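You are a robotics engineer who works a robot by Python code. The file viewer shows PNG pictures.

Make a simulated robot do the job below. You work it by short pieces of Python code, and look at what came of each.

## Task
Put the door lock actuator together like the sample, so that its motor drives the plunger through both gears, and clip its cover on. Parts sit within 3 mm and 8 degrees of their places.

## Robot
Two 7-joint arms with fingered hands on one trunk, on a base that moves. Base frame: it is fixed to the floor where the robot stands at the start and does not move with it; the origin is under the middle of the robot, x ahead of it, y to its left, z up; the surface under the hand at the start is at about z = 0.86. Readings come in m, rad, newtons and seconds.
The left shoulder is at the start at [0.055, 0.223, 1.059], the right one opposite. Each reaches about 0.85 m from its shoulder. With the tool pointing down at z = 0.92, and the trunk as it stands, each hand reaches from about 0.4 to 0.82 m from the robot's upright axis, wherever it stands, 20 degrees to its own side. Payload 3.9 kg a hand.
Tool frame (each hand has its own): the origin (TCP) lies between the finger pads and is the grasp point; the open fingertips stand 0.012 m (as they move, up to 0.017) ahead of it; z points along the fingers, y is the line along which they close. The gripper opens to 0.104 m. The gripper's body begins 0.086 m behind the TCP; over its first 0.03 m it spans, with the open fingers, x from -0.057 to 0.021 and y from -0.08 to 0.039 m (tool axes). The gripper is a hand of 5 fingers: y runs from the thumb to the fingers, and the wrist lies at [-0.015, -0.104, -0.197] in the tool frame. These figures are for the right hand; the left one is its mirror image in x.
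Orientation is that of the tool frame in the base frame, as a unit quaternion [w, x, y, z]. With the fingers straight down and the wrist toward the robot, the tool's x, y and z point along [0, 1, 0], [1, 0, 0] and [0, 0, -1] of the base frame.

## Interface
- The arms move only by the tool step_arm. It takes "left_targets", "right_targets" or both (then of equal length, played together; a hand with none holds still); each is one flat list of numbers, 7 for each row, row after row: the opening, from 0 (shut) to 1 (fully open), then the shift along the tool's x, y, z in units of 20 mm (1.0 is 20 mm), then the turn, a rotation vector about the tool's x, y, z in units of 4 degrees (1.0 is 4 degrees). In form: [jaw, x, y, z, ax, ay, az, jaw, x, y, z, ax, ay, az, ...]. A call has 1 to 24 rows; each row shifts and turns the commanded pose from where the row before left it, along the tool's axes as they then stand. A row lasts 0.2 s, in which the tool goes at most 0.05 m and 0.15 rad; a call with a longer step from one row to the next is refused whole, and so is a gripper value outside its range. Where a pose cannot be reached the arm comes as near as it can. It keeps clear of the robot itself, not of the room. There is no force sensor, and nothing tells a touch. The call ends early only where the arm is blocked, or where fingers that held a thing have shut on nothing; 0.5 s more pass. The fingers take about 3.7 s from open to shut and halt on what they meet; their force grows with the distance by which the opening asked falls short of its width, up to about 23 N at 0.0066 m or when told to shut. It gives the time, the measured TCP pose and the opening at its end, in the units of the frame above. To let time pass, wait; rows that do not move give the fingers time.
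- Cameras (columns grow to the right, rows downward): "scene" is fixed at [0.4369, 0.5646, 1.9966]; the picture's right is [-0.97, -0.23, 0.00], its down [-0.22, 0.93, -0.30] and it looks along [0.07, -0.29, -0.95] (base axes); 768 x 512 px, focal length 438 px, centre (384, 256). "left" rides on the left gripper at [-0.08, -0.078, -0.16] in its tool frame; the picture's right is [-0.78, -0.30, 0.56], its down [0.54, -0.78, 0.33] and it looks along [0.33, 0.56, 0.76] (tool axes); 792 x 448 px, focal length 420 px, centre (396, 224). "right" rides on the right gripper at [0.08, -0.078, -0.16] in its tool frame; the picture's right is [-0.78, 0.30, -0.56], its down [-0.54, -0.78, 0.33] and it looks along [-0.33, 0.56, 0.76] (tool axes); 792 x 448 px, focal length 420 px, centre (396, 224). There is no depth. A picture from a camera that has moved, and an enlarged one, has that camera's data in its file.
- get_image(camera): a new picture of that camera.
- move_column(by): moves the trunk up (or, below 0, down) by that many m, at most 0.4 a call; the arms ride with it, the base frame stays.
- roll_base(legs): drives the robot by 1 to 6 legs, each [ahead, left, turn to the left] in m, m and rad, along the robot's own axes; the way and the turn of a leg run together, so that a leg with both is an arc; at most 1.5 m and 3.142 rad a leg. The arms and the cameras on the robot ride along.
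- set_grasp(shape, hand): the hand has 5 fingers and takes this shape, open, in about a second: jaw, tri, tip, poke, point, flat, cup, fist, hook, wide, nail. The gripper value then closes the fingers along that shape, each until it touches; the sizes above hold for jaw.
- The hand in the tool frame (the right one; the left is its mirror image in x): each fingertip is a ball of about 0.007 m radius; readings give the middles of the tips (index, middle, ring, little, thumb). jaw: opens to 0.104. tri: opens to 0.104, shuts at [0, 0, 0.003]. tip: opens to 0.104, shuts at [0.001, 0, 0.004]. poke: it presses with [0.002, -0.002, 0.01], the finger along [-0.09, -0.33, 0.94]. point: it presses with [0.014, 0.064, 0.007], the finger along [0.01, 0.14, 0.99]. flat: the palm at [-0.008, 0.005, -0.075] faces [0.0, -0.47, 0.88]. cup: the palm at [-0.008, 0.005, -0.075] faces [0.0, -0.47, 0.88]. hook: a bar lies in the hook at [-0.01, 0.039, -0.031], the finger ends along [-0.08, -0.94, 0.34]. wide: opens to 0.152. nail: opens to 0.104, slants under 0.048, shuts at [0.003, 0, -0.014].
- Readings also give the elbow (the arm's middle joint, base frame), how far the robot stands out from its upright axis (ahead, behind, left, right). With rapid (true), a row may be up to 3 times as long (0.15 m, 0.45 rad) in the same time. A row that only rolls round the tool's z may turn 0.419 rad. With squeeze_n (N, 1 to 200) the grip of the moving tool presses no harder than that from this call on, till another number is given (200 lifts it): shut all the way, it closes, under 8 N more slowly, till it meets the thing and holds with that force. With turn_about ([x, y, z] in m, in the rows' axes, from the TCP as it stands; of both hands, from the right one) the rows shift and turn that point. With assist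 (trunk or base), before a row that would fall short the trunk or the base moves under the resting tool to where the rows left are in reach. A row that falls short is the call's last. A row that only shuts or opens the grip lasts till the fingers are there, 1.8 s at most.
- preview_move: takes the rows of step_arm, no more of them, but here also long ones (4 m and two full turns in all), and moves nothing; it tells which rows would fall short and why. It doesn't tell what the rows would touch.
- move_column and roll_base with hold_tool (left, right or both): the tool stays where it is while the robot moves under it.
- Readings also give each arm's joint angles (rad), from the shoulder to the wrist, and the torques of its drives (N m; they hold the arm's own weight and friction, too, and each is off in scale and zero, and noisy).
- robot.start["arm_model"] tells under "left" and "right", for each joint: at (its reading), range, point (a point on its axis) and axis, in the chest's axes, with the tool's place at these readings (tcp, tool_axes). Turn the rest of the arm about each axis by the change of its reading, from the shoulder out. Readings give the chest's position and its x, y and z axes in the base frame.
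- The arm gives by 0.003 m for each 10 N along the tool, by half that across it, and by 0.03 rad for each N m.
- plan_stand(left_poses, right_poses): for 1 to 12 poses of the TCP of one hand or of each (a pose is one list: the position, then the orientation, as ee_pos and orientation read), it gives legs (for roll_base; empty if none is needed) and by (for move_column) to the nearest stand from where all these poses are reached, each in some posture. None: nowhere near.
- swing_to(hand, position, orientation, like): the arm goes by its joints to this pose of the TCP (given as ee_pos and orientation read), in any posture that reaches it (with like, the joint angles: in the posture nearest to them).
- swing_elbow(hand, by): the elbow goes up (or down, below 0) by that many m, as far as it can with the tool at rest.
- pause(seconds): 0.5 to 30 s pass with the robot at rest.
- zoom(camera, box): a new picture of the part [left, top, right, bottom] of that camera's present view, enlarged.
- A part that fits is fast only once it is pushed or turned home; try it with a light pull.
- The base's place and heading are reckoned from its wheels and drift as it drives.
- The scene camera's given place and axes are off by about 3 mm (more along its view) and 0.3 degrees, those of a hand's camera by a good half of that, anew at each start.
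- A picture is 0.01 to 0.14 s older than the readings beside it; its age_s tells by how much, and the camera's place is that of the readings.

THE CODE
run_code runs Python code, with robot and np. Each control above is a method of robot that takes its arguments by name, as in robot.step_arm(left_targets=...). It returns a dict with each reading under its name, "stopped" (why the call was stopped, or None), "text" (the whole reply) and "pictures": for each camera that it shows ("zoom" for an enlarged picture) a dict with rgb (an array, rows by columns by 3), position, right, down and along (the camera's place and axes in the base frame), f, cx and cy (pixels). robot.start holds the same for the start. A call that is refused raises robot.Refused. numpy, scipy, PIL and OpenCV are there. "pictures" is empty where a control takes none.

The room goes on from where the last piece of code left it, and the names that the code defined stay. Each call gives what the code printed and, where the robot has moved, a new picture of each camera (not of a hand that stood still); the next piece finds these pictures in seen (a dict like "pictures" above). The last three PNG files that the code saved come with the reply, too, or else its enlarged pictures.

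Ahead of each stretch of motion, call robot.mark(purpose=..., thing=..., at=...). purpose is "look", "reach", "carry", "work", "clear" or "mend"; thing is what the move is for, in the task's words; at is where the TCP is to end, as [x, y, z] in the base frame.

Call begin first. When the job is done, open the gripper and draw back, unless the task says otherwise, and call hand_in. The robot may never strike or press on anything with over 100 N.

Request:
begin()

```text
The code runs in /workdir/runs/start0.
t: 0.0
left_ee_pos: [0.3877, 0.3134, 1.0667]
left_orientation: [0.0, 0.708, 0.706, -0.001]
left_width: 0.1038
left_shape: jaw
left_fingertips: [[-0.0057, 0.0569, 0.0025], [0.0109, 0.058, 0.0037], [0.0271, 0.0604, 0.0003], [0.0433, 0.0563, -0.0194], [-0.0003, -0.0589, 0.0023]]
left_joint angles: [1.513, 1.143, -0.436, 2.194, 1.48, -2.011, 0.84]
left_joint torques: [8.67, 1.58, 4.51, -2.68, -0.52, 0.46, -0.16]
left_elbow: [0.1984, 0.5163, 1.046]
right_ee_pos: [0.57, -0.0961, 1.1982]
right_orientation: [0.0, 0.707, 0.707, -0.001]
right_width: 0.1035
right_shape: jaw
right_fingertips: [[0.0061, 0.058, 0.004], [-0.0109, 0.0594, 0.0038], [-0.0285, 0.0594, -0.0002], [-0.0436, 0.0565, -0.019], [0.0, -0.0588, 0.0014]]
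right_joint angles: [2.32, 0.363, -1.393, 1.208, -1.676, 1.7, -2.309]
right_joint torques: [14.29, -0.01, 4.82, -2.06, -0.63, -0.78, -0.08]
right_elbow: [0.3118, -0.3199, 1.2353]
trunk travel left (down, up): [-0.182, 0.209]
robot x, y, heading: [-0.0022, 0.001, 0.003]
stands out: [0.646, 0.421, 0.598, 0.393]
chest position: [0.0165, 0.0014, 1.0636]
chest axes: [[0.9875, -0.0002, -0.1578], [0.0, 1.0, -0.0012], [0.1578, 0.0012, 0.9875]]
at 0 s; pictures: scene, right, left
```

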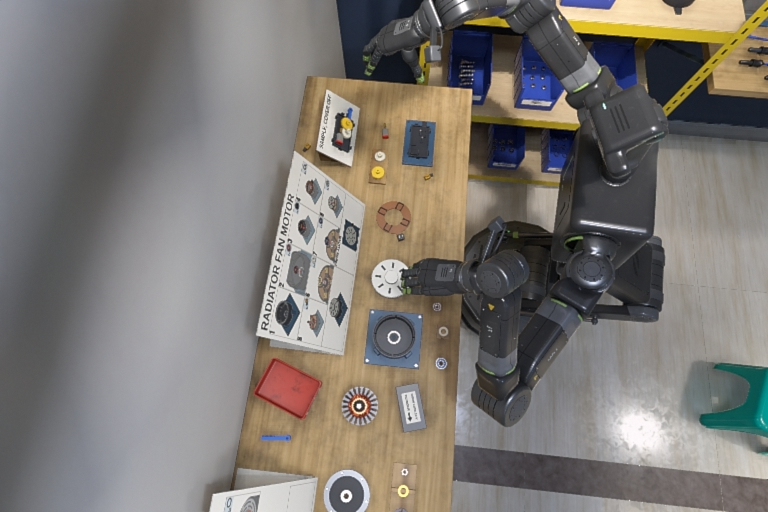

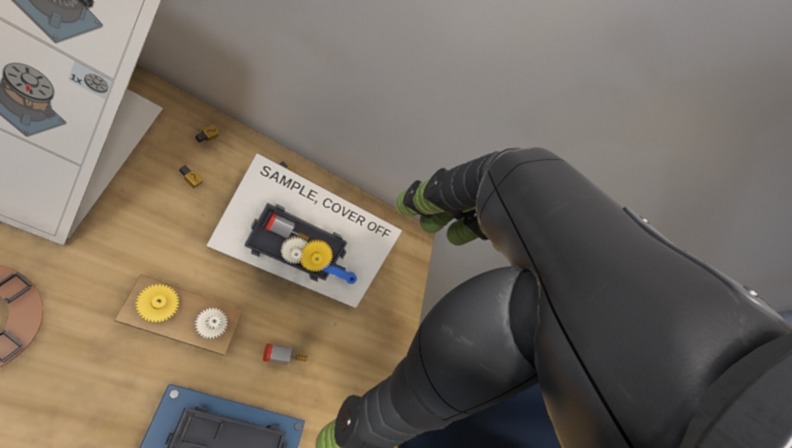

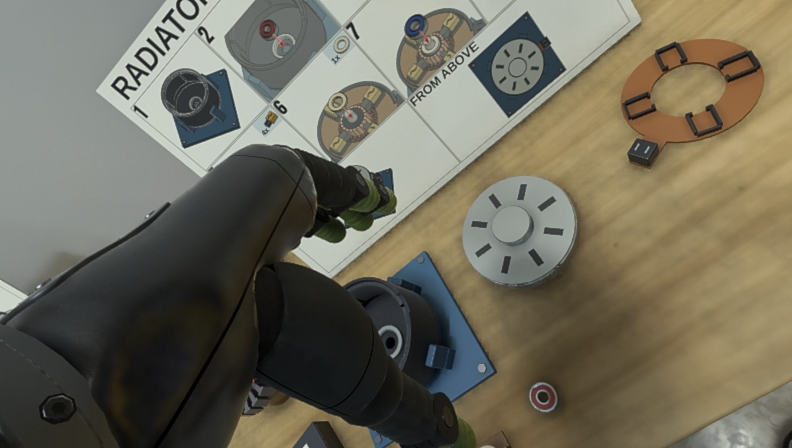

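```python
from PIL import Image
def save(p,name):
    Image.fromarray(p['rgb']).save(name)
print(robot.start.keys())
for k,p in robot.start['pictures'].items():
    print(k,{a:b for a,b in p.items() if a!='rgb'})
z1=robot.zoom(camera='scene',box=[300,70,460,200])['pictures']['zoom']; save(z1,'a.png')
z2=robot.zoom(camera='right',box=[220,180,380,310])['pictures']['zoom']; save(z2,'b.png')
z3=robot.zoom(camera='right',box=[100,260,340,448])['pictures']['zoom']; save(z3,'c.png')
for p in (z1,z2,z3): print(p['rgb'].shape,{a:b for a,b in p.items() if a!='rgb'})
```

```text
dict_keys(['stopped', 'text', 't', 'left_ee_pos', 'left_orientation', 'left_width', 'left_shape', 'left_fingertips', 'left_joint angles', 'left_joint torques', 'left_elbow', 'right_ee_pos', 'right_orientation', 'right_width', 'right_shape', 'right_fingertips', 'right_joint angles', 'right_joint torques', 'right_elbow', 'trunk travel left (down, up)', 'robot x, y, heading', 'stands out', 'chest position', 'chest axes', 'pictures', 'arm_model'])
scene {'position': array([0.4369, 0.5646, 1.9966]), 'right': array([-0.9738, -0.2274,  0.    ]), 'down': array([-0.217 ,  0.929 , -0.2998]), 'along': array([ 0.0682, -0.292 , -0.954 ]), 'f': 438.4, 'cx': 384.0, 'cy': 256.0, 'age_s': 0.075}
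right {'position': array([ 0.4923, -0.0168,  1.3579]), 'right': array([ 0.296 , -0.7756,  0.5574]), 'down': array([-0.7769, -0.535 , -0.3319]), 'along': array([ 0.5558, -0.3348, -0.761 ]), 'f': 420.2, 'cx': 396.0, 'cy': 224.0, 'age_s': 0.046}
left {'position': array([0.309 , 0.2321, 1.2276]), 'right': array([-0.2965, -0.7765, -0.5561]), 'down': array([-0.7784,  0.5337, -0.3304]), 'along': array([ 0.5533,  0.3349, -0.7627]), 'f': 420.2, 'cx': 396.0, 'cy': 224.0, 'age_s': 0.047}
(512, 768, 3) {'position': array([0.4369, 0.5646, 1.9966]), 'right': array([-0.9738, -0.2274,  0.    ]), 'down': array([-0.217 ,  0.929 , -0.2998]), 'along': array([ 0.0682, -0.292 , -0.954 ]), 'f': 1726.5, 'cx': 399.8, 'cy': 732.6, 'age_s': 0.075}
(448, 792, 3) {'position': array([ 0.4923, -0.0168,  1.3579]), 'right': array([ 0.296 , -0.7756,  0.5574]), 'down': array([-0.7769, -0.535 , -0.3319]), 'along': array([ 0.5558, -0.3348, -0.761 ]), 'f': 1448.0, 'cx': 726.8, 'cy': 151.6, 'age_s': 0.046}
(448, 792, 3) {'position': array([ 0.4923, -0.0168,  1.3579]), 'right': array([ 0.296 , -0.7756,  0.5574]), 'down': array([-0.7769, -0.535 , -0.3319]), 'along': array([ 0.5558, -0.3348, -0.761 ]), 'f': 1001.3, 'cx': 815.4, 'cy': -85.8, 'age_s': 0.046}
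at 0 s; pictures: a.png, b.png, c.png
```

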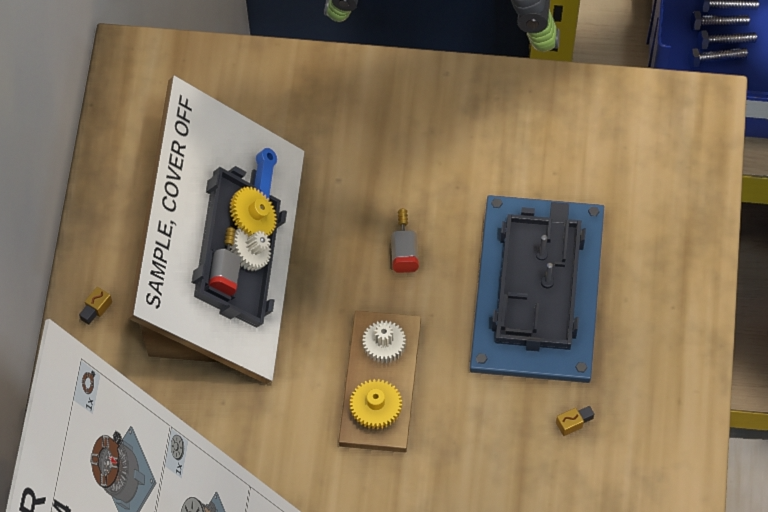

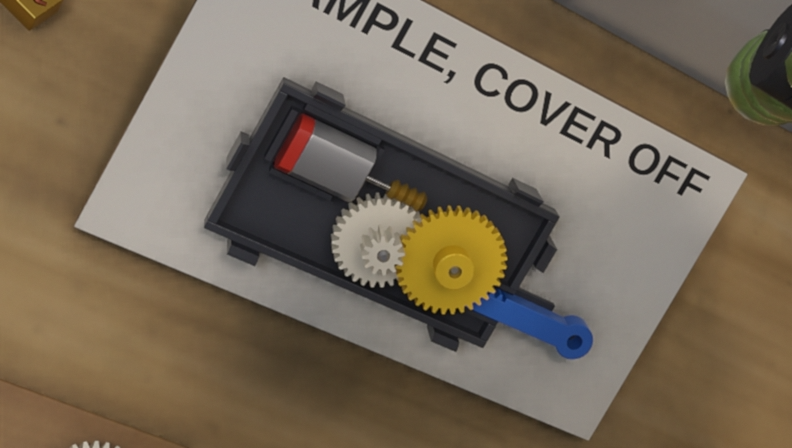

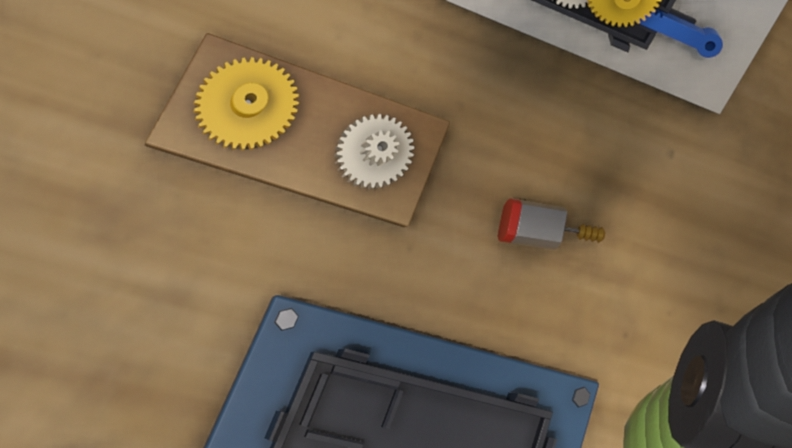

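```python
def Z(cam,box,name=None):
    p=robot.zoom(camera=cam,box=box)['pictures']['zoom']
    if name: save(p,name)
    return p
z4=Z('scene',[220,350,460,510],'a.png')
z5=Z('scene',[360,375,460,440],'b.png')
z6=Z('scene',[236,412,316,465],'c.png')
```

```text
at 0 s; pictures: a.png, b.png, c.png
```

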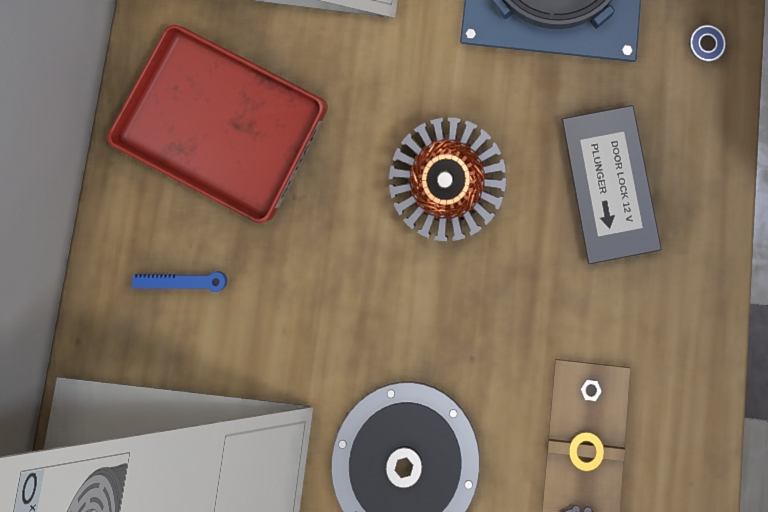

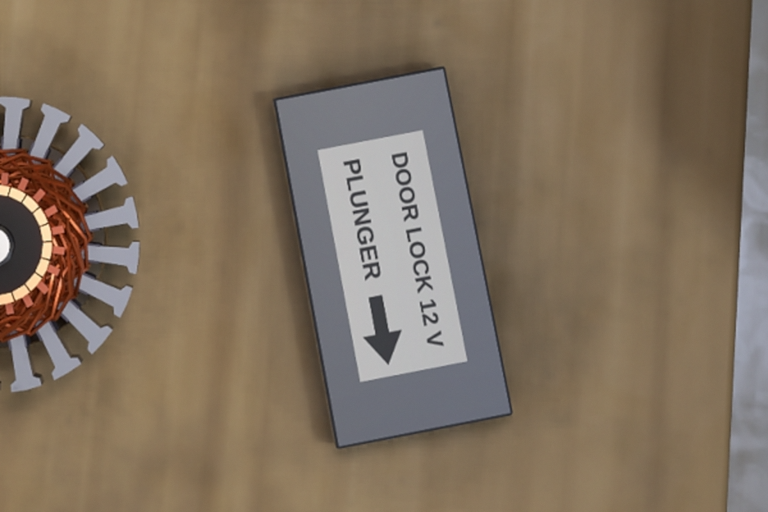

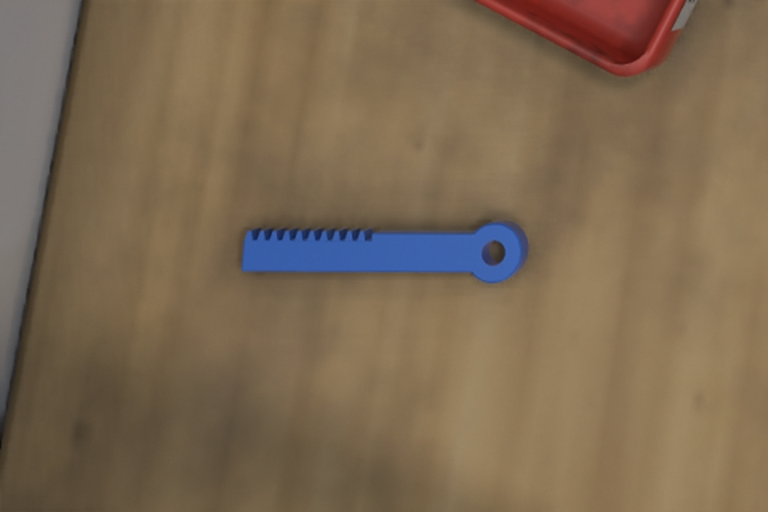

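```python
z7=Z('scene',[382,118,458,169],'a.png')
z8=Z('scene',[306,102,386,156],'b.png')
z9=Z('right',[235,195,367,290],'c.png')
def ray(p,u,v):
    d=p['along']+p['right']*(u-p['cx'])/p['f']+p['down']*(v-p['cy'])/p['f']
    return np.array(p['position']),d/np.linalg.norm(d)
def hit(p,u,v,z):
    o,d=ray(p,u,v); return o+d*(z-o[2])/d[2]
def proj(p,X):
    d=np.array(X)-p['position']
    return np.array([p['cx']+p['f']*(d@p['right'])/(d@p['along']), p['cy']+p['f']*(d@p['down'])/(d@p['along'])])
def tri(*obs):
    A=np.zeros((3,3));b=np.zeros(3)
    rs=[ray(*o) for o in obs]
    for o,d in rs:
        M=np.eye(3)-np.outer(d,d);A+=M;b+=M@o
    X=np.linalg.solve(A,b)
    return X,[round(float(np.linalg.norm(np.cross(X-o,d))),4) for o,d in rs]
np.set_printoptions(precision=4,suppress=True)
print('yellow',tri((z1,376,396),(z3,250.5,98)))
print('white',tri((z1,384,331),(z3,382,146)))
print('board',tri((z1,405.5,449),(z3,146,145)),tri((z1,421,317),(z3,407,223)))
print('blue plate',tri((z1,471,370),(z3,275,296)),tri((z1,488.5,196),(z3,598,380)))
print('plunger',hit(z6,243,250,.865),hit(z6,493,252,.865))
print('cover',[hit(z5,*q,.87) for q in [(275,99),(444,68),(512,413),(337,447)]])
print(robot.start['arm_model'])
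```

```text
yellow (array([ 0.5912, -0.0147,  0.8936]), [0.0017, 0.0017])
white (array([ 0.5984, -0.0699,  0.8887]), [0.0017, 0.0017])
board (array([0.5638, 0.0078, 0.8658]), [0.0012, 0.0012]) (array([ 0.5777, -0.0986,  0.8694]), [0.0021, 0.0021])
blue plate (array([ 0.5322, -0.0668,  0.8636]), [0.0016, 0.0016]) (array([ 0.5515, -0.213 ,  0.8674]), [0.0023, 0.0023])
plunger [0.7    0.7294 0.865 ] [0.6391 0.7157 0.865 ]
cover [array([0.4122, 0.5426, 0.87  ]), array([0.3614, 0.5209, 0.87  ]), array([0.3195, 0.6174, 0.87  ]), array([0.3706, 0.6395, 0.87  ])]
{'left': {'at': [1.5125, 1.14249, -0.43651, 2.1944, 1.48021, -2.01114, 0.84003], 'range': [[-1.15192, 2.96706], [-0.40143, 2.56563], [-2.56563, 2.56563], [0.03491, 2.51327], [-2.86234, 2.86234], [-2.00713, 2.00713], [-3.00197, 3.00197]], 'point': [[0.0381, 0.1523, 0.0006], [0.0381, 0.2218, 0.0007], [0.0789, 0.3112, -0.0015], [0.1826, 0.5163, 0.011], [0.2052, 0.4637, 0.0915], [0.2281, 0.325, 0.2416], [0.2678, 0.325, 0.2035]], 'axis': [[0.0002, -1.0, -0.0012], [0.0567, -0.0012, 0.9984], [-0.4145, -0.9098, 0.0225], [0.7991, -0.3757, -0.4693], [-0.1114, 0.6746, -0.7297], [-0.516, -0.6668, -0.5377], [-0.7208, -0.0012, 0.6932]], 'slides': [False, False, False, False, False, False, False], 'tcp': [0.3625, 0.3103, 0.0634], 'tool_axes': [[-0.0002, 1.0, 0.0015], [0.9874, 0.0, 0.1585], [0.1585, 0.0015, -0.9874]]}, 'right': {'at': [2.31902, 0.36355, -1.39295, 1.20724, -1.67517, 1.69978, -2.3089], 'range': [[-1.15192, 2.96706], [-0.40143, 2.56563], [-2.56563, 2.56563], [0.03491, 2.51327], [-2.86234, 2.86234], [-2.00713, 2.00713], [-3.00197, 3.00197]], 'point': [[0.0382, -0.1548, 0.0002], [0.0382, -0.2243, 0.0002], [0.1054, -0.2593, 0.0627], [0.265, -0.3227, 0.2161], [0.3126, -0.265, 0.2806], [0.3887, -0.1143, 0.3981], [0.4283, -0.1142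, 0.36]], 'axis': [[0.0002, -1.0, -0.0012], [0.6815, 0.001, -0.7318], [0.684, -0.3563, 0.6365], [-0.7168, -0.1662, 0.6772], [0.3698, 0.7327, 0.5713], [-0.5133, 0.6737, -0.5317], [0.7204, 0.0015, -0.6936]], 'slides': [False, False, False, False, False, False, False], 'tcp': [0.523, -0.0989, 0.2199], 'tool_axes': [[-0.0003, 1.0, 0.0019], [0.9875, 0.0, 0.1579], [0.1579, 0.0019, -0.9874]]}}
at 0 s; pictures: a.png, b.png, c.png
```

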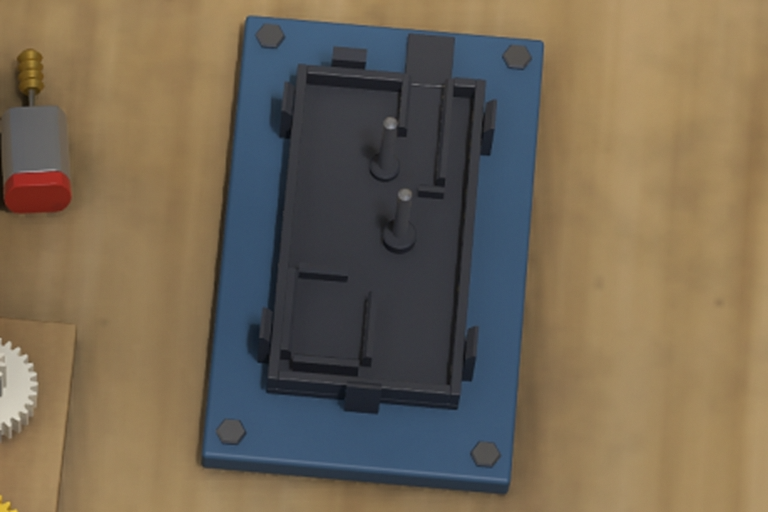

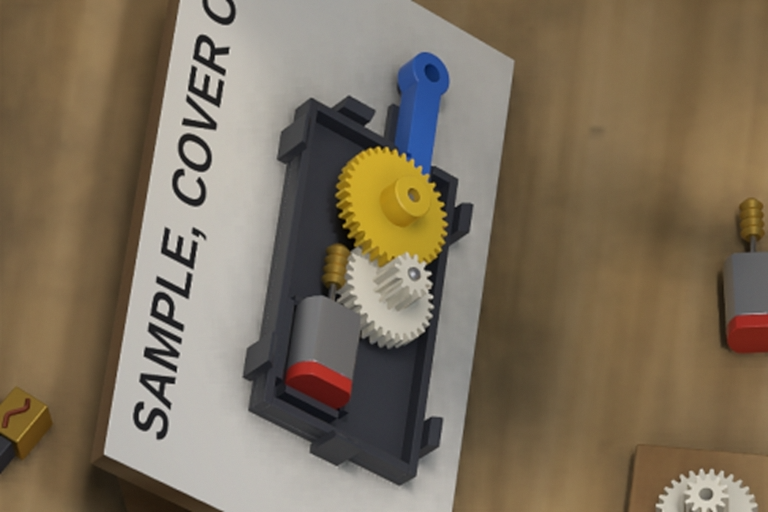

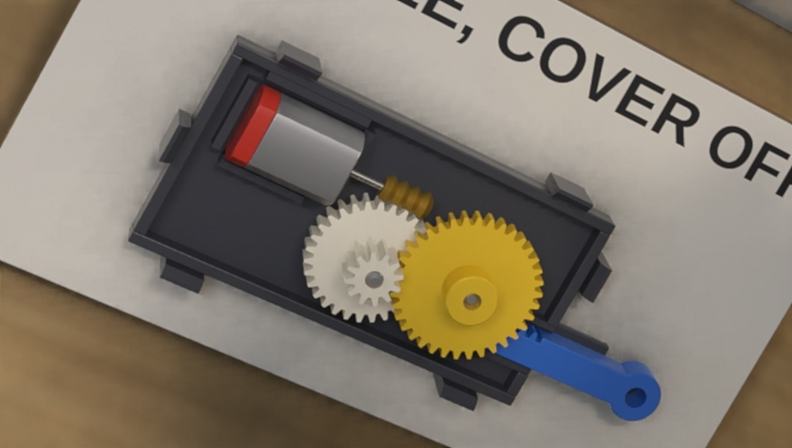

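```python
import cv2, pickle, time
def mosaic(cam,box,S=6):
    W,H=(768,512) if cam=='scene' else (792,448)
    tw,th=int(W/S),int(H/S)
    l,t,r,b=box
    out=np.zeros(((b-t)*S,(r-l)*S,3),np.float32);wt=np.zeros(out.shape[:2],np.float32)
    nx=max(1,int(np.ceil((r-l-2)/(tw-2))));ny=max(1,int(np.ceil((b-t-2)/(th-2))))
    f0={'scene':438.4}.get(cam,420.2)
    F=f0*S;CX=(W/2-l)*S;CY=(H/2-t)*S
    for y0 in np.linspace(t,max(t,b-th),ny).round().astype(int):
        for x0 in np.linspace(l,max(l,r-tw),nx).round().astype(int):
            x0=int(min(x0,W-tw));y0=int(min(y0,H-th))
            p=Z(cam,[x0,y0,x0+tw,y0+th])
            s=F/p['f']
            M=np.array([[s,0,CX-s*p['cx']+0.5*(s-1)],[0,s,CY-s*p['cy']+0.5*(s-1)]])
            out+=cv2.warpAffine(p['rgb'].astype(np.float32),M,out.shape[1::-1])
            wt+=cv2.warpAffine(np.ones((H,W),np.float32),M,out.shape[1::-1])
    q=dict(p);q['rgb']=(out/np.maximum(wt,1e-3)[...,None]).clip(0,255).astype(np.uint8);q.update(f=F,cx=CX,cy=CY)
    return q
def crop(p,box,s=1.0,gamma=1.0):
    l,t,r,b=[int(v) for v in box]
    M=np.array([[s,0,-l*s+0.5*(s-1)],[0,s,-t*s+0.5*(s-1)]])
    src=p['rgb'] if s>=0.9 else cv2.GaussianBlur(p['rgb'],(0,0),0.4/s)
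    im=cv2.warpAffine(src,M,(int((r-l)*s),int((b-t)*s)),flags=cv2.INTER_CUBIC)
    if gamma!=1: im=(255*(im/255.)**gamma).astype(np.uint8)
    q=dict(p);q.update(rgb=im,f=p['f']*s,cx=(p['cx']-l)*s,cy=(p['cy']-t)*s);return q
t0=time.time()
R0=mosaic('right',[100,150,420,448])
S0=mosaic('scene',[290,70,480,200])
S0L=mosaic('scene',[240,350,470,460])
print(time.time()-t0,R0['rgb'].shape,S0['rgb'].shape)
pickle.dump((R0,S0,S0L),open('m0.pkl','wb'))
save(crop(R0,[0,0,1920,1788],0.6),'a.png');save(S0,'b.png')
print(robot.get_image(camera='scene')['text'])
```

```text
17.808316469192505 (1788, 1920, 3) (780, 1140, 3)
taken
at 0 s; pictures: a.png, b.png
```

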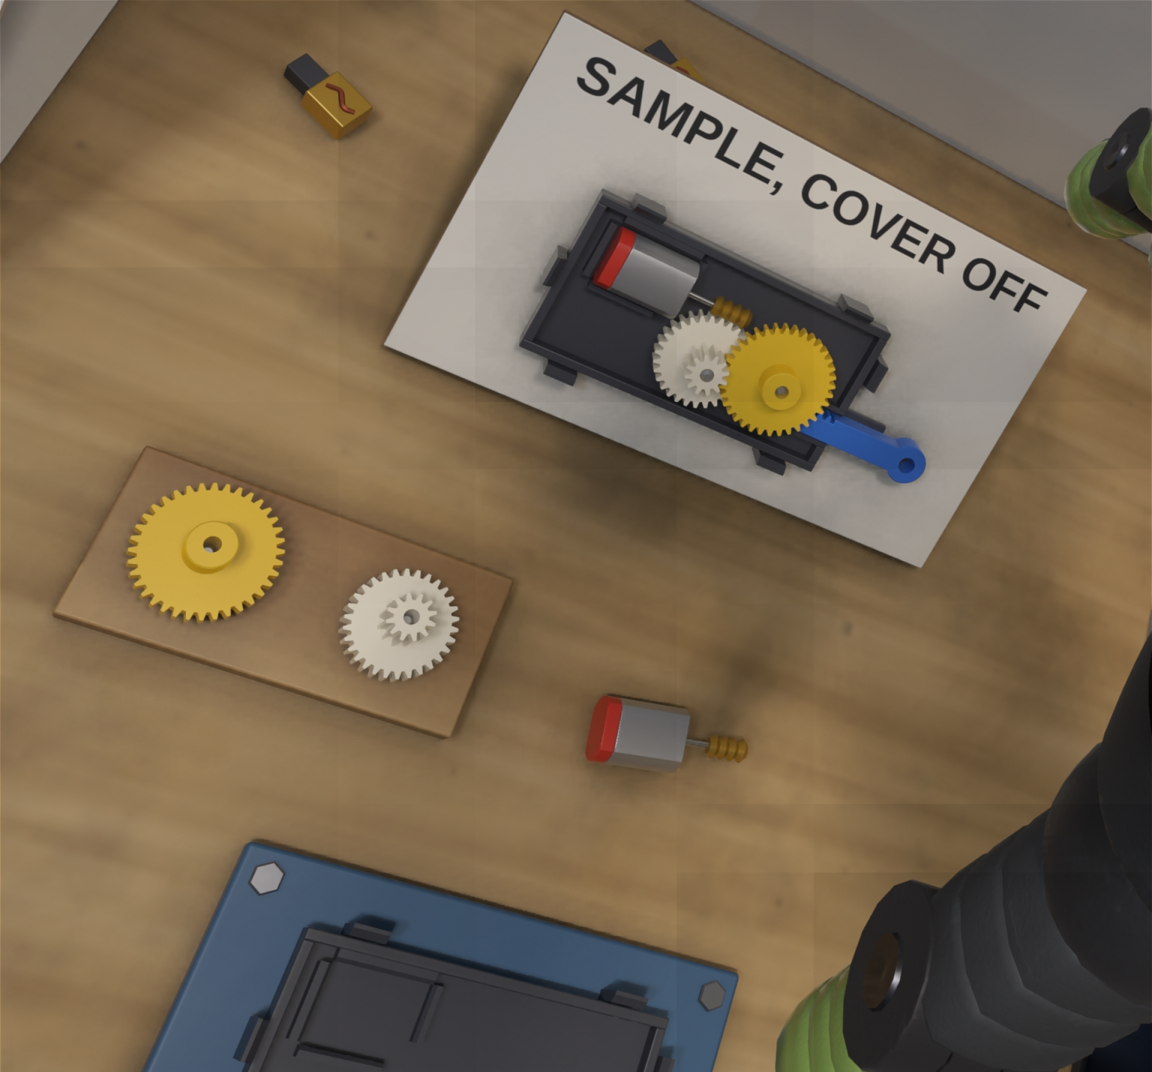

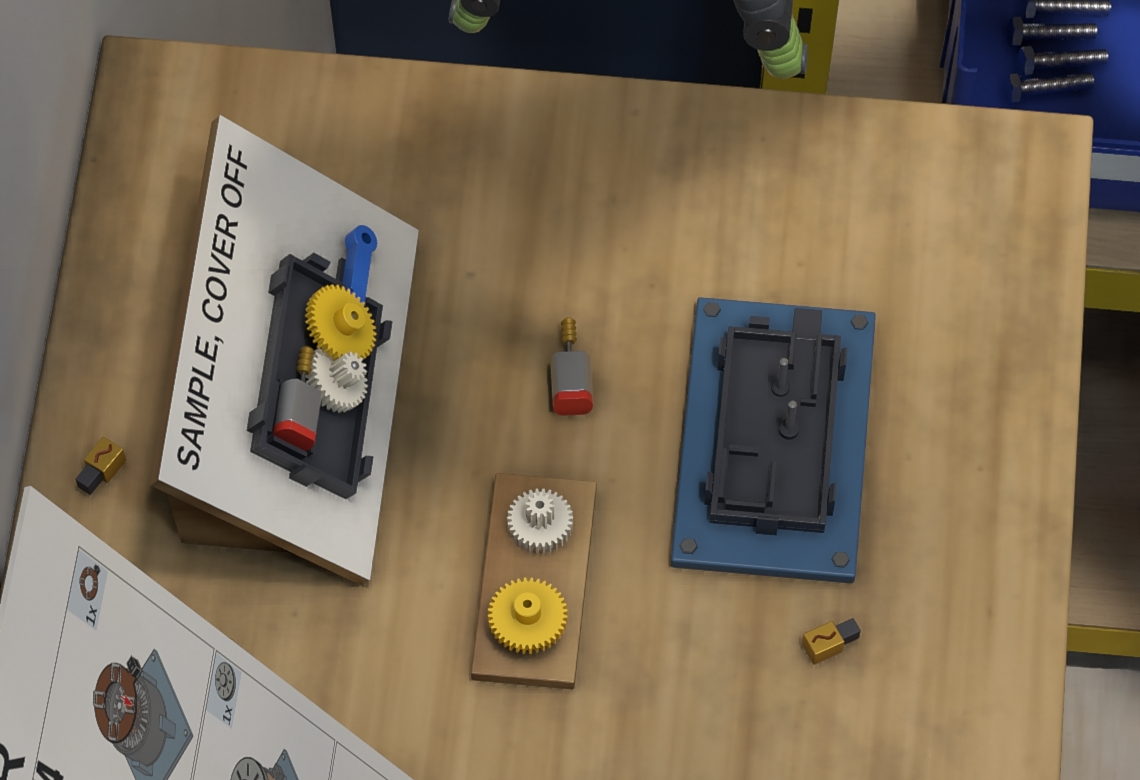

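```python
cA=crop(S0,[640,280,920,600],3,0.6);save(cA,'a.png')
cB=crop(S0,[220,210,440,520],3.2,0.65);save(cB,'b.png')
cC=crop(R0,[840,290,1570,830],1.5,0.65);save(cC,'c.png')
```

```text
at 0 s; pictures: a.png, b.png, c.png
```

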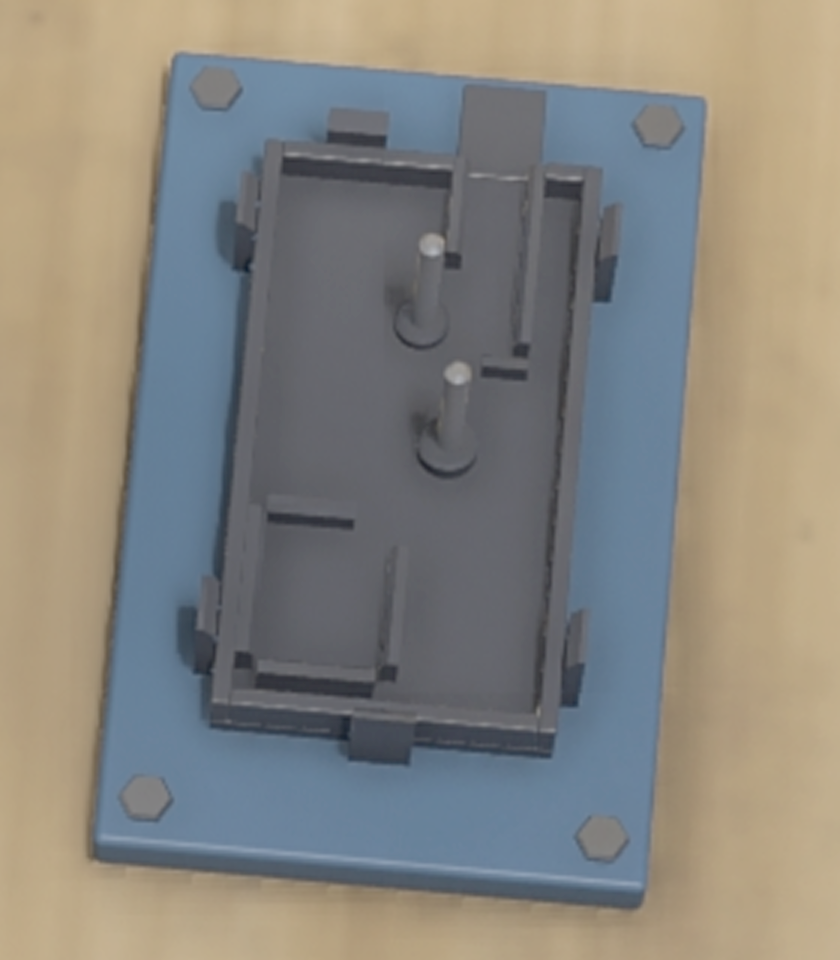

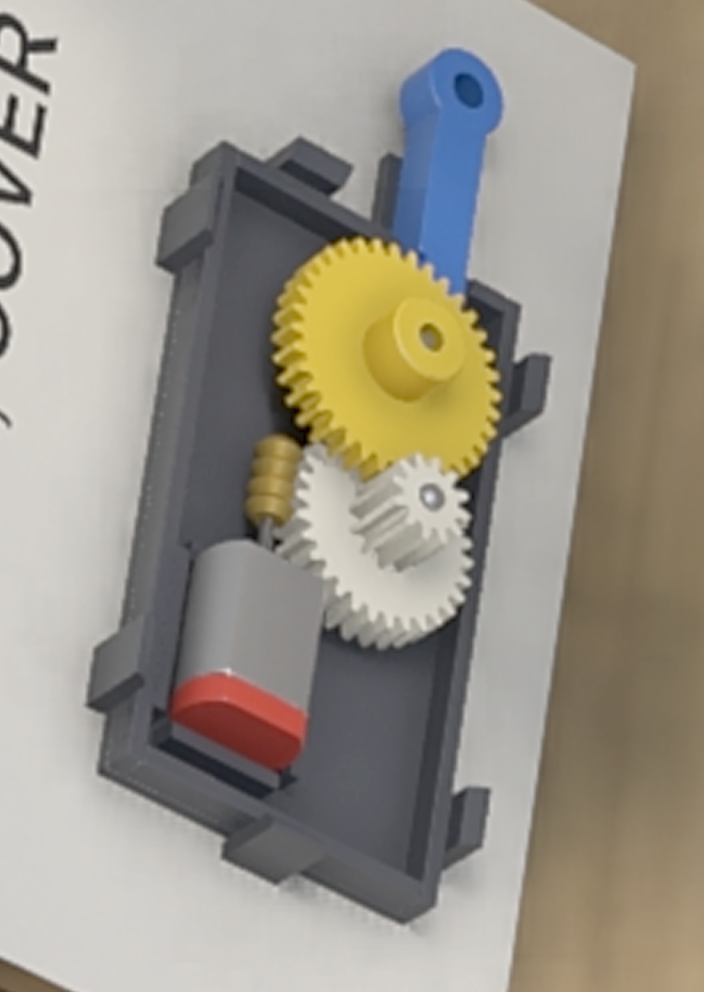

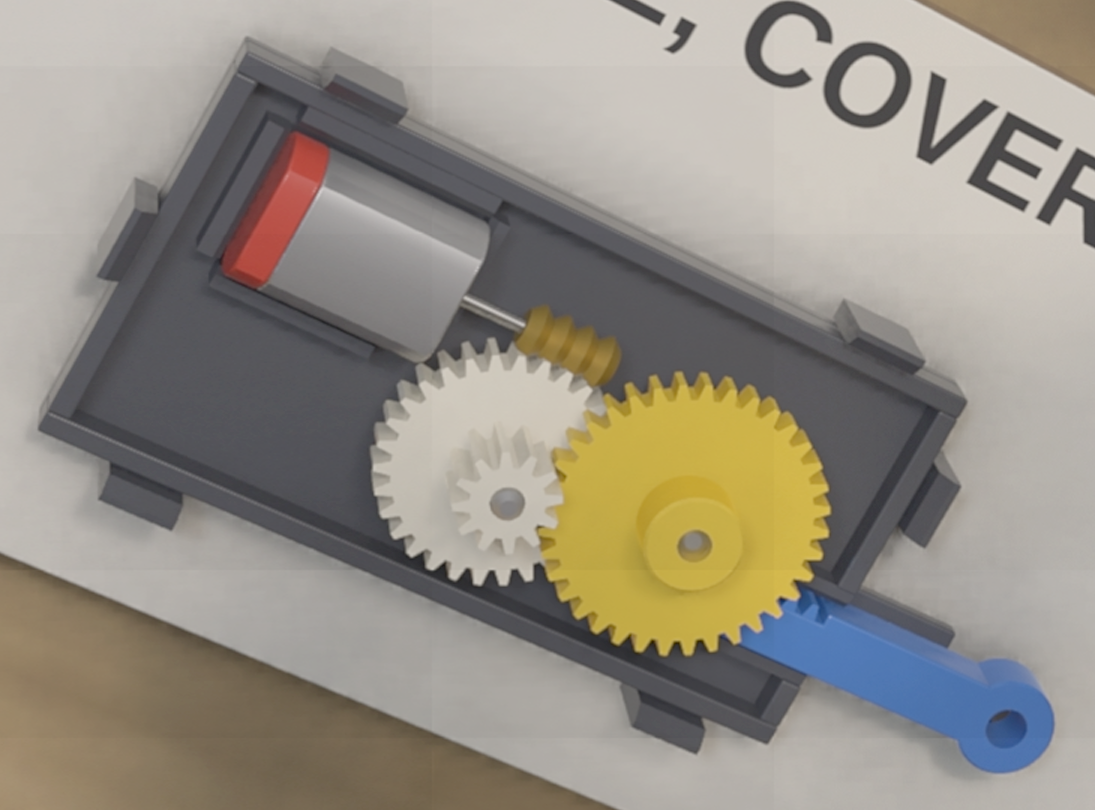

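```python
L0=mosaic('left',[380,20,792,448],3)
S0M=mosaic('scene',[330,190,470,380],6)
save(L0,'a.png');save(S0M,'b.png')
cD=crop(R0,[180,760,1300,1788],1.0,0.8);save(cD,'c.png')
```

```text
at 0 s; pictures: a.png, b.png, c.png
```

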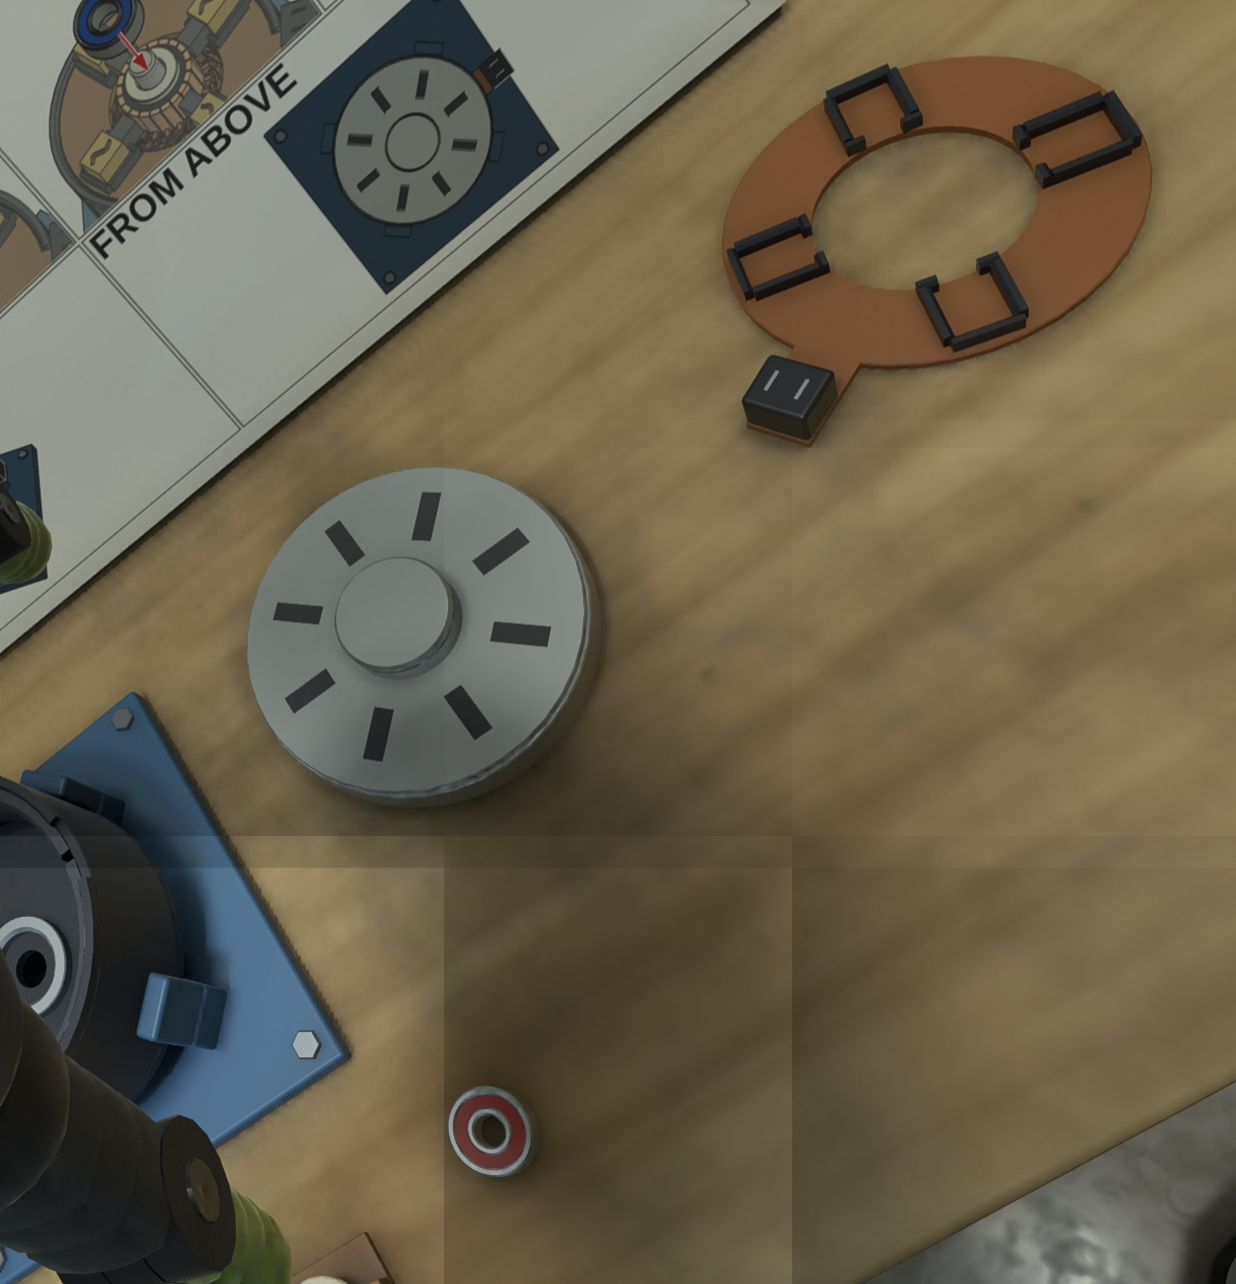

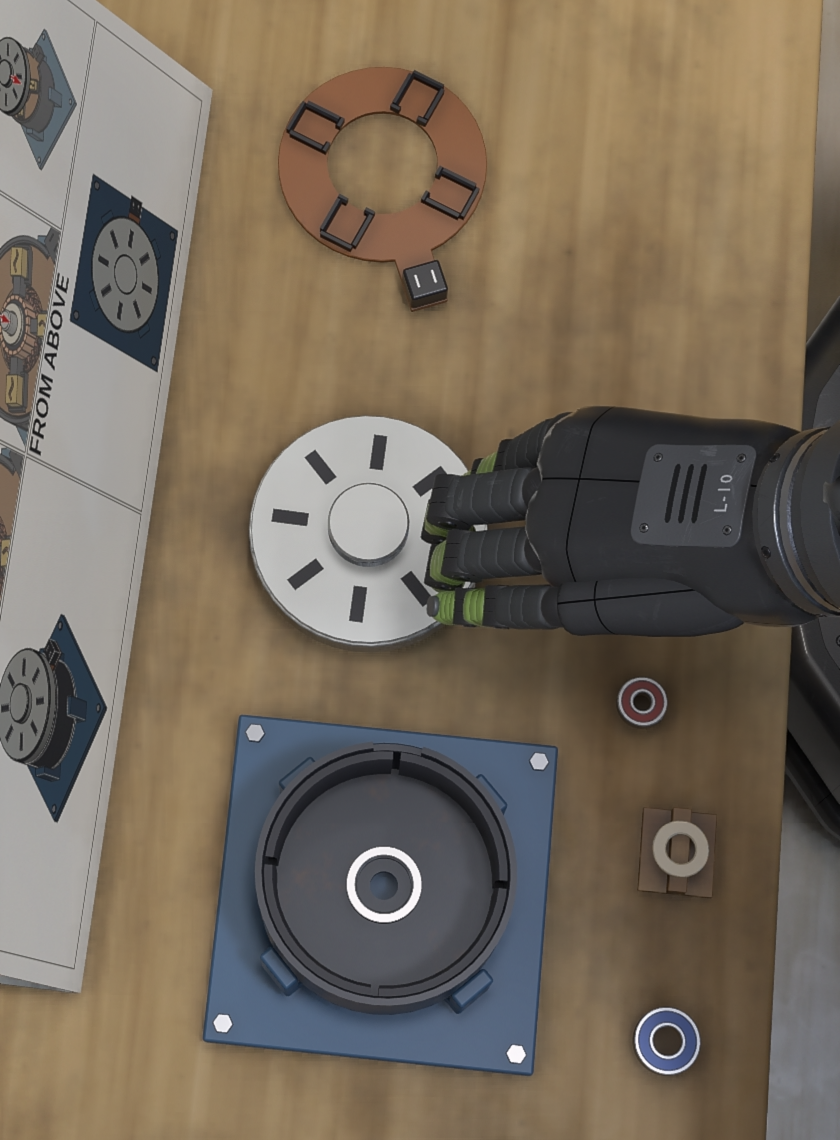

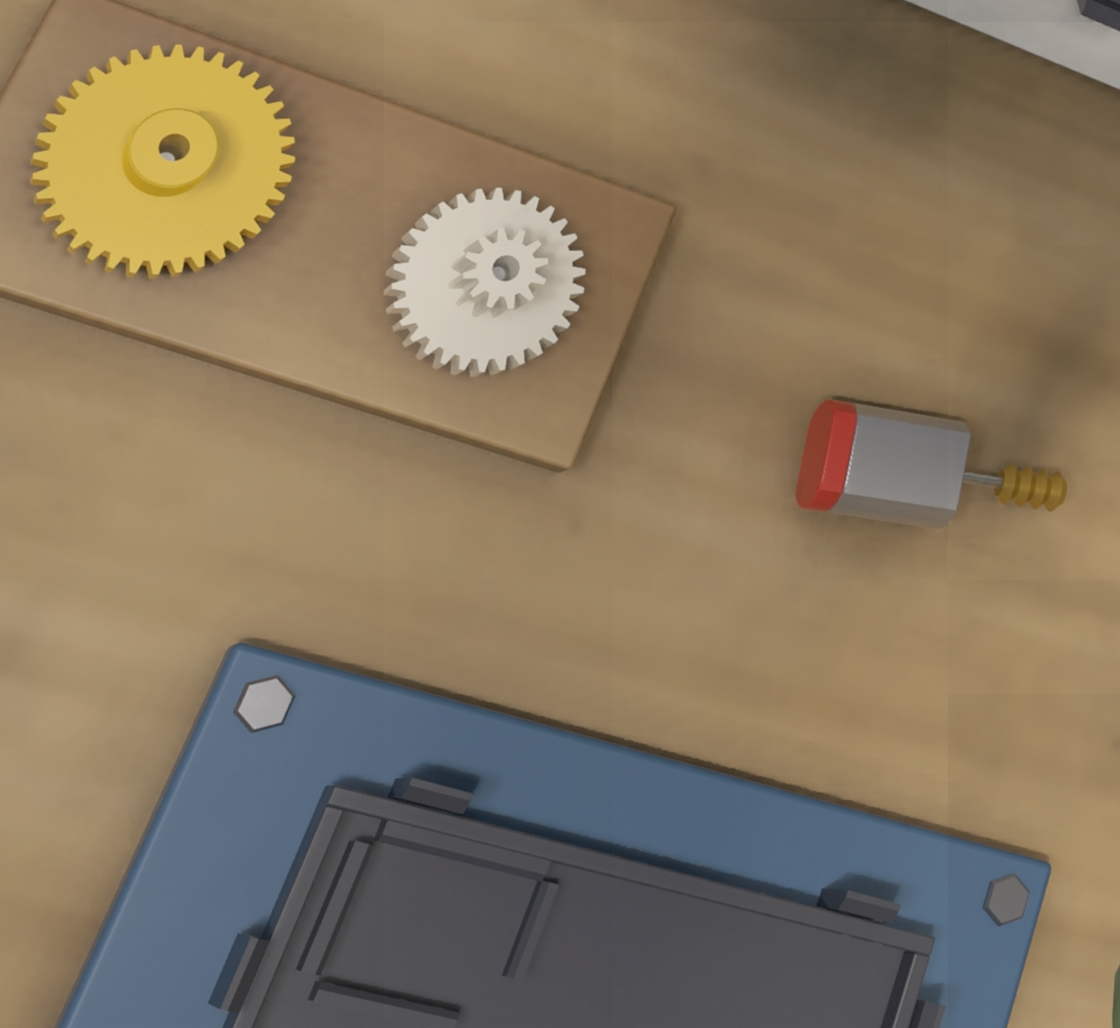

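```python
from scipy.spatial.transform import Rotation as Rot
from scipy.optimize import least_squares
def tag(ps,cam,view):
    for p in ps: p['cam']=cam;p['view']=view
cR=crop(R0,[0,0,1920,1788],0.6)
tag([S0,S0L,S0M,cA,cB,z1,z4,z5,z6,z7,z8],'scene','S');tag([R0,cC,cD,cR,z2,z3,z9],'right','R0');tag([L0],'left','L0')
OBS={
'card1':[(cR,565,12),(S0,160,480)],'card2':[(cR,1087,290),(S0,219,115)],'card3':[(cR,921,567),(S0,418,231)],'card4':[(cR,384,344),(S0,370,580)],
'sW':[(cC,507.5,504),(cB,430,496)],'sY':[(cC,694.5,546.5),(cB,432,338)],'sP':[(cC,1006,729),(cB,468,90)],
'Y':[(cD,174,147.5),(S0,527.3,604)],'W':[(cD,506,268),(S0,539.7,505)],
'boltFL':[(cD,264.5,703.5),(cA,146,797)],'boltFR':[(cD,1007.5,899),(cA,216,88)],
'hFL':[(cD,334,786),(cA,211,702)],'hFR':[(cD,934,940),(cA,266,140)],
'b1':[(L0,122,719),(S0M,255,733)],'b2':[(L0,306,1045),(S0M,539,761.5)],'brg':[(L0,489,1131),(S0M,642,701.5)],
's1':[(L0,426,516),(S0M,320,466)],'s2':[(L0,501,551),(S0M,378.5,452)],'s3':[(L0,345,542),(S0M,290,517)],'s4':[(L0,298,613),(S0M,305.5,574)],'s5':[(L0,310,691),(S0M,358,604)],
't1':[(L0,771.5,380),(S0M,418,281)],'t2':[(L0,801.5,389),(S0M,433,277)],
'pic':[(L0,412,142),(S0M,126,273)],'pic2':[(L0,386,294),(S0M,158,371)],'pic3':[(L0,264,135),(S0M,71,318)],
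}
CAL={c:np.zeros(6) for c in('scene','right','left')};VC={}
def corr(p,c=None,v=None):
    c=CAL[p['cam']] if c is None else c
    v=VC.get(p['view'],np.zeros(6)) if v is None else v
    c=c+v
    R=np.stack([p['right'],p['down'],p['along']],1)
    U,_,Vt=np.linalg.svd(R);R=U@Vt
    R2=R@Rot.from_rotvec(c[3:]).as_matrix()
    q=dict(p);q.update(position=p['position']+R@c[:3],right=R2[:,0],down=R2[:,1],along=R2[:,2]);return q
PTS={}
def BA(verbose=True):
    names=[n for n in OBS if len({o[0]['view'] for o in OBS[n]})>1]
    views=sorted({o[0]['view'] for n in names for o in OBS[n]}-{'S'})
    cams=list(CAL)
    x0=np.concatenate([np.zeros(18+6*len(views))]+[tri(*OBS[n])[0] for n in names])
    pri={'scene':np.array([.003,.003,.006,.005,.005,.005]),'right':np.array([.0015,.0015,.002,.003,.003,.003])};pri['left']=pri['right']
    pv=np.array([.0003,.0003,.0003,.001,.001,.001])
    def unpack(x):
        C={c:x[6*i:6*i+6] for i,c in enumerate(cams)};V={v:x[18+6*i:24+6*i] for i,v in enumerate(views)};V['S']=np.zeros(6)
        return C,V,x[18+6*len(views):].reshape(-1,3)
    def res(x):
        C,V,P=unpack(x);r=[];cache={}
        for n,X in zip(names,P):
            for p,u,v in OBS[n]:
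                if id(p) not in cache: cache[id(p)]=corr(p,C[p['cam']],V[p['view']])
                sg=p['f']/420*(0.12 if p['cam']=='scene' else 0.25)
                r.append((proj(cache[id(p)],X)-[u,v])/sg)
        r+=[C[c]/pri[c] for c in cams]+[V[v]/pv for v in views]
        return np.concatenate(r)
    s=least_squares(res,x0,x_scale=0.001,loss='soft_l1',f_scale=2)
    C,V,P=unpack(s.x);CAL.update(C);VC.update(V);PTS.update(dict(zip(names,P)))
    sd=np.sqrt(np.diag(np.linalg.inv(s.jac.T@s.jac)));Cs,Vs,Ps=unpack(sd)
    if verbose:
        for c in C: print(c,C[c]*1e3,'+-',(Cs[c]*1e3).round(1))
        for v in views: print(v,(V[v]*1e3).round(2))
        k=0
        for n,X,sx in zip(names,P,Ps):
            m=2*len(OBS[n]);print(n,X,(sx*1e3).round(1),s.fun[k:k+m].round(1));k+=m
BA()
```

```text
scene [-0.3305 -0.1236 -5.2937  0.3413 -0.9447 -0.0004] +- [2.6 2.5 5.  2.3 2.5 2.5]
right [-0.845   0.1553  0.0338 -0.3493 -1.134  -1.9355] +- [1.5 1.4 1.9 2.7 2.7 2.4]
left [ 0.2752 -0.6394 -0.3913  2.1681 -0.124   0.7742] +- [1.5 1.4 1.6 2.8 2.8 2.6]
L0 [ 0.01 -0.03 -0.01  0.23 -0.01  0.09]
R0 [-0.03  0.01  0.   -0.04 -0.12 -0.21]
card1 [ 0.7616 -0.0103  0.9477] [2.7 2.  3.3] [-0.8  0.4 -0.7 -0.9]
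card2 [ 0.788  -0.2074  0.9467] [3.1 3.  3.5] [ 0.3 -0.1  0.1  0.3]
card3 [ 0.6969 -0.2181  0.872 ] [2.7 3.2 4.3] [-0.4  0.2 -0.3 -0.4]
card4 [ 0.6715 -0.0221  0.8716] [2.4 2.1 3.7] [-0.2  0.2 -0.3 -0.2]
sW [ 0.6972 -0.1069  0.9177] [2.5 2.4 3.5] [ 0.5 -0.3  0.5  0.6]
sY [ 0.7025 -0.1294  0.924 ] [2.5 2.5 3.5] [ 0. -0.  0.  0.]
sP [ 0.7129 -0.1856  0.9045] [2.7 2.9 3.8] [ 0.2 -0.1  0.2  0.2]
Y [ 0.5913 -0.0144  0.8949] [2.  2.  3.5] [ 0.1 -0.2  0.3  0.2]
W [ 0.5985 -0.0696  0.8903] [2.  2.2 3.6] [ 0.  -0.   0.1  0. ]
boltFL [ 0.5259 -0.0738  0.8737] [1.8 2.2 3.8] [-0.   0.1 -0.1 -0. ]
boltFR [ 0.543  -0.2055  0.874 ] [1.9 3.2 4.6] [-0.2  0.3 -0.6 -0.2]
hFL [ 0.5186 -0.0888  0.881 ] [1.8 2.3 3.8] [ 0.1 -0.2  0.3  0.1]
hFR [ 0.5319 -0.1929  0.881 ] [1.9 3.  4.4] [ 0.1 -0.2  0.3  0.1]
b1 [0.5132 0.3758 0.8721] [1.8 2.1 3.6] [-0.1  0.5 -0.3 -0.5]
b2 [0.3909 0.3602 0.8727] [1.6 2.  3.5] [-0.  0. -0. -0.]
brg [0.3523 0.3239 0.8701] [1.6 1.9 3.6] [ 0.  -0.4  0.5  0.4]
s1 [0.5125 0.2546 0.8785] [1.7 1.7 3.6] [ 0.2 -0.6  0.3  0.9]
s2 [0.4888 0.2421 0.8785] [1.7 1.6 3.6] [-0.  0. -0. -0.]
s3 [0.5203 0.2799 0.8784] [1.8 1.7 3.6] [-0.1  0.4 -0.2 -0.6]
s4 [0.5077 0.3036 0.8786] [1.7 1.8 3.6] [-0.1  0.2 -0.1 -0.3]
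s5 [0.4822 0.3115 0.8785] [1.7 1.8 3.5] [-0.   0.1 -0.1 -0.1]
t1 [0.4892 0.1597 0.88  ] [1.7 1.6 3.7] [-0.   0.1 -0.  -0.1]
t2 [0.4831 0.1555 0.8783] [1.7 1.6 3.7] [-0.1  0.2 -0.  -0.5]
pic [0.6147 0.1952 0.9065] [2.1 1.6 3.5] [ 0.1 -0.1  0.   0.3]
pic2 [0.5937 0.2274 0.8775] [2.  1.7 3.7] [ 0.  -0.1  0.   0.1]
pic3 [0.6277 0.2306 0.9361] [2.1 1.6 3.3] [ 0.2 -0.4  0.1  0.7]
at 0 s; pictures: none, as the robot has not moved
```

```python
def T2(*obs): return tri(*[(corr(p),u,v) for p,u,v in obs])
def Hh(p,u,v,z): return hit(corr(p),u,v,z)
zt=0.881
c4=np.array([Hh(cA,*q,zt) for q in [(211,702),(266,140),(602,169),(555,731)]])
hc=c4.mean(0);hu=(c4[1]-c4[0]+c4[2]-c4[3]);hu/=np.linalg.norm(hu);hv=np.cross([0,0,1],hu)
HR=np.stack([hu,hv,[0,0,1]],1)
toH=lambda X:(np.array(X)-hc)@HR*1e3
print(hc,np.degrees(np.arctan2(hv[1],hv[0])),toH(c4))
# sample frame
s4=np.array([T2((cC,*a),(cB,*b))[0] for a,b in [((249,51),(130,752)),((966,403),(224,142)),((768,743),(521,305)),((38,426),(437,903))]])
sc=s4.mean(0);su=s4[1]-s4[0]+s4[2]-s4[3];su/=np.linalg.norm(su)
n=np.cross(PTS['card3']-PTS['card1'],PTS['card2']-PTS['card4']);n/=np.linalg.norm(n);n*=np.sign(n[2])
su-=n*(su@n);su/=np.linalg.norm(su);SR=np.stack([su,np.cross(n,su),n],1)
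toS=lambda X:(np.array(X)-sc)@SR*1e3
print(toS(s4))
for k in('sW','sY','sP','card1','card3'):print(k,toS(PTS[k]))
for k,a,b in [('motor top rear far',(322,186),(232,672)),('motor top rear near',(270,280),(305,715)),('worm tip',(610,365),(281,440)),('clip top NL',(99,497),(470,787)),('clip NR',(699,753),(551,357))]:
    X,e=T2((cC,*a),(cB,*b));print(k,toS(X),e)
# vertical pins in the housing
for k,b,t in [('pinY',(422,321),(432,244)),('pinW',(448,445),(458,373))]:
    for zb in (0.873,0.875,0.877):
        B=Hh(cA,*b,zb)
        zs=np.arange(.88,.92,.0001);d=[np.linalg.norm(Hh(cA,*t,z)[:2]-B[:2]) for z in zs];print(k,toH(B),zs[np.argmin(d)],min(d))
for k,t,b in [('wall in',(283,155),(280,177)),('wall out',(212,704),(210,727)),('plate',(643,888),(641,908)),('clip end',(413,722),(409,765)),('pocket rear',(258,669),(256,687)),('pocket front',(268,508),(267,520)),('stop',(483,366),(482,378))]:
    B=Hh(cA,*t,zt);zs=np.arange(.85,.89,.0001);d=[np.linalg.norm(Hh(cA,*b,z)[:2]-B[:2]) for z in zs];print(k,(zt-zs[np.argmin(d)])*1e3)
```

```text
[ 0.498  -0.1445  0.881 ] 7.246605562781371 [[-52.606   27.6379   0.    ]
 [ 52.3163  27.6676   0.    ]
 [ 52.4747 -27.6676   0.    ]
 [-52.1849 -27.6379   0.    ]]
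[[-52.5021  27.2332   0.0328]
 [ 52.5392  27.259   -0.7427]
 [ 52.551  -27.259   -0.1639]
 [-52.5881 -27.2332   0.8739]]
sW [ 0.3038 -6.8005 16.5965]
sY [23.2424 -0.9015 20.0468]
sP [ 80.474  -10.5992   3.2224]
card1 [-87.5944  70.532   -9.0609]
card3 [110.912  -46.5405  -9.0609]
motor top rear far [-38.2282  17.7939   9.094 ] [0.0002, 0.0002]
motor top rear near [-37.8052   3.7125   7.2801] [0.0003, 0.0003]
worm tip [ 6.307  12.0627  3.4159] [0.0003, 0.0003]
clip top NL [-42.8149 -24.4314  15.7566] [0.0034, 0.0034]
clip NR [ 43.0932 -30.9834   4.4658] [0.0001, 0.0001]
pinY [26.1016 -0.7336 -8.    ] 0.8949999999999984 9.611502072076863e-05
pinY [24.7926 -0.6808 -6.    ] 0.8969999999999981 9.574253651819224e-05
pinY [23.4836 -0.6281 -4.    ] 0.8988999999999979 9.896427866512443e-05
pinW [ 3.3356 -6.7842 -8.    ] 0.8939999999999985 9.884264106132128e-05
pinW [ 2.067  -6.7207 -6.    ] 0.8959999999999982 9.373216832744564e-05
pinW [ 0.7983 -6.6572 -4.    ] 0.897999999999998 9.46943339641497e-05
wall in 6.200000000002759
wall out 7.10000000000266
plate 6.300000000002748
clip end 13.400000000001967
pocket rear 5.600000000002825
pocket front 3.600000000003045
stop 3.500000000003056
at 0 s; pictures: none, as the robot has not moved
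```

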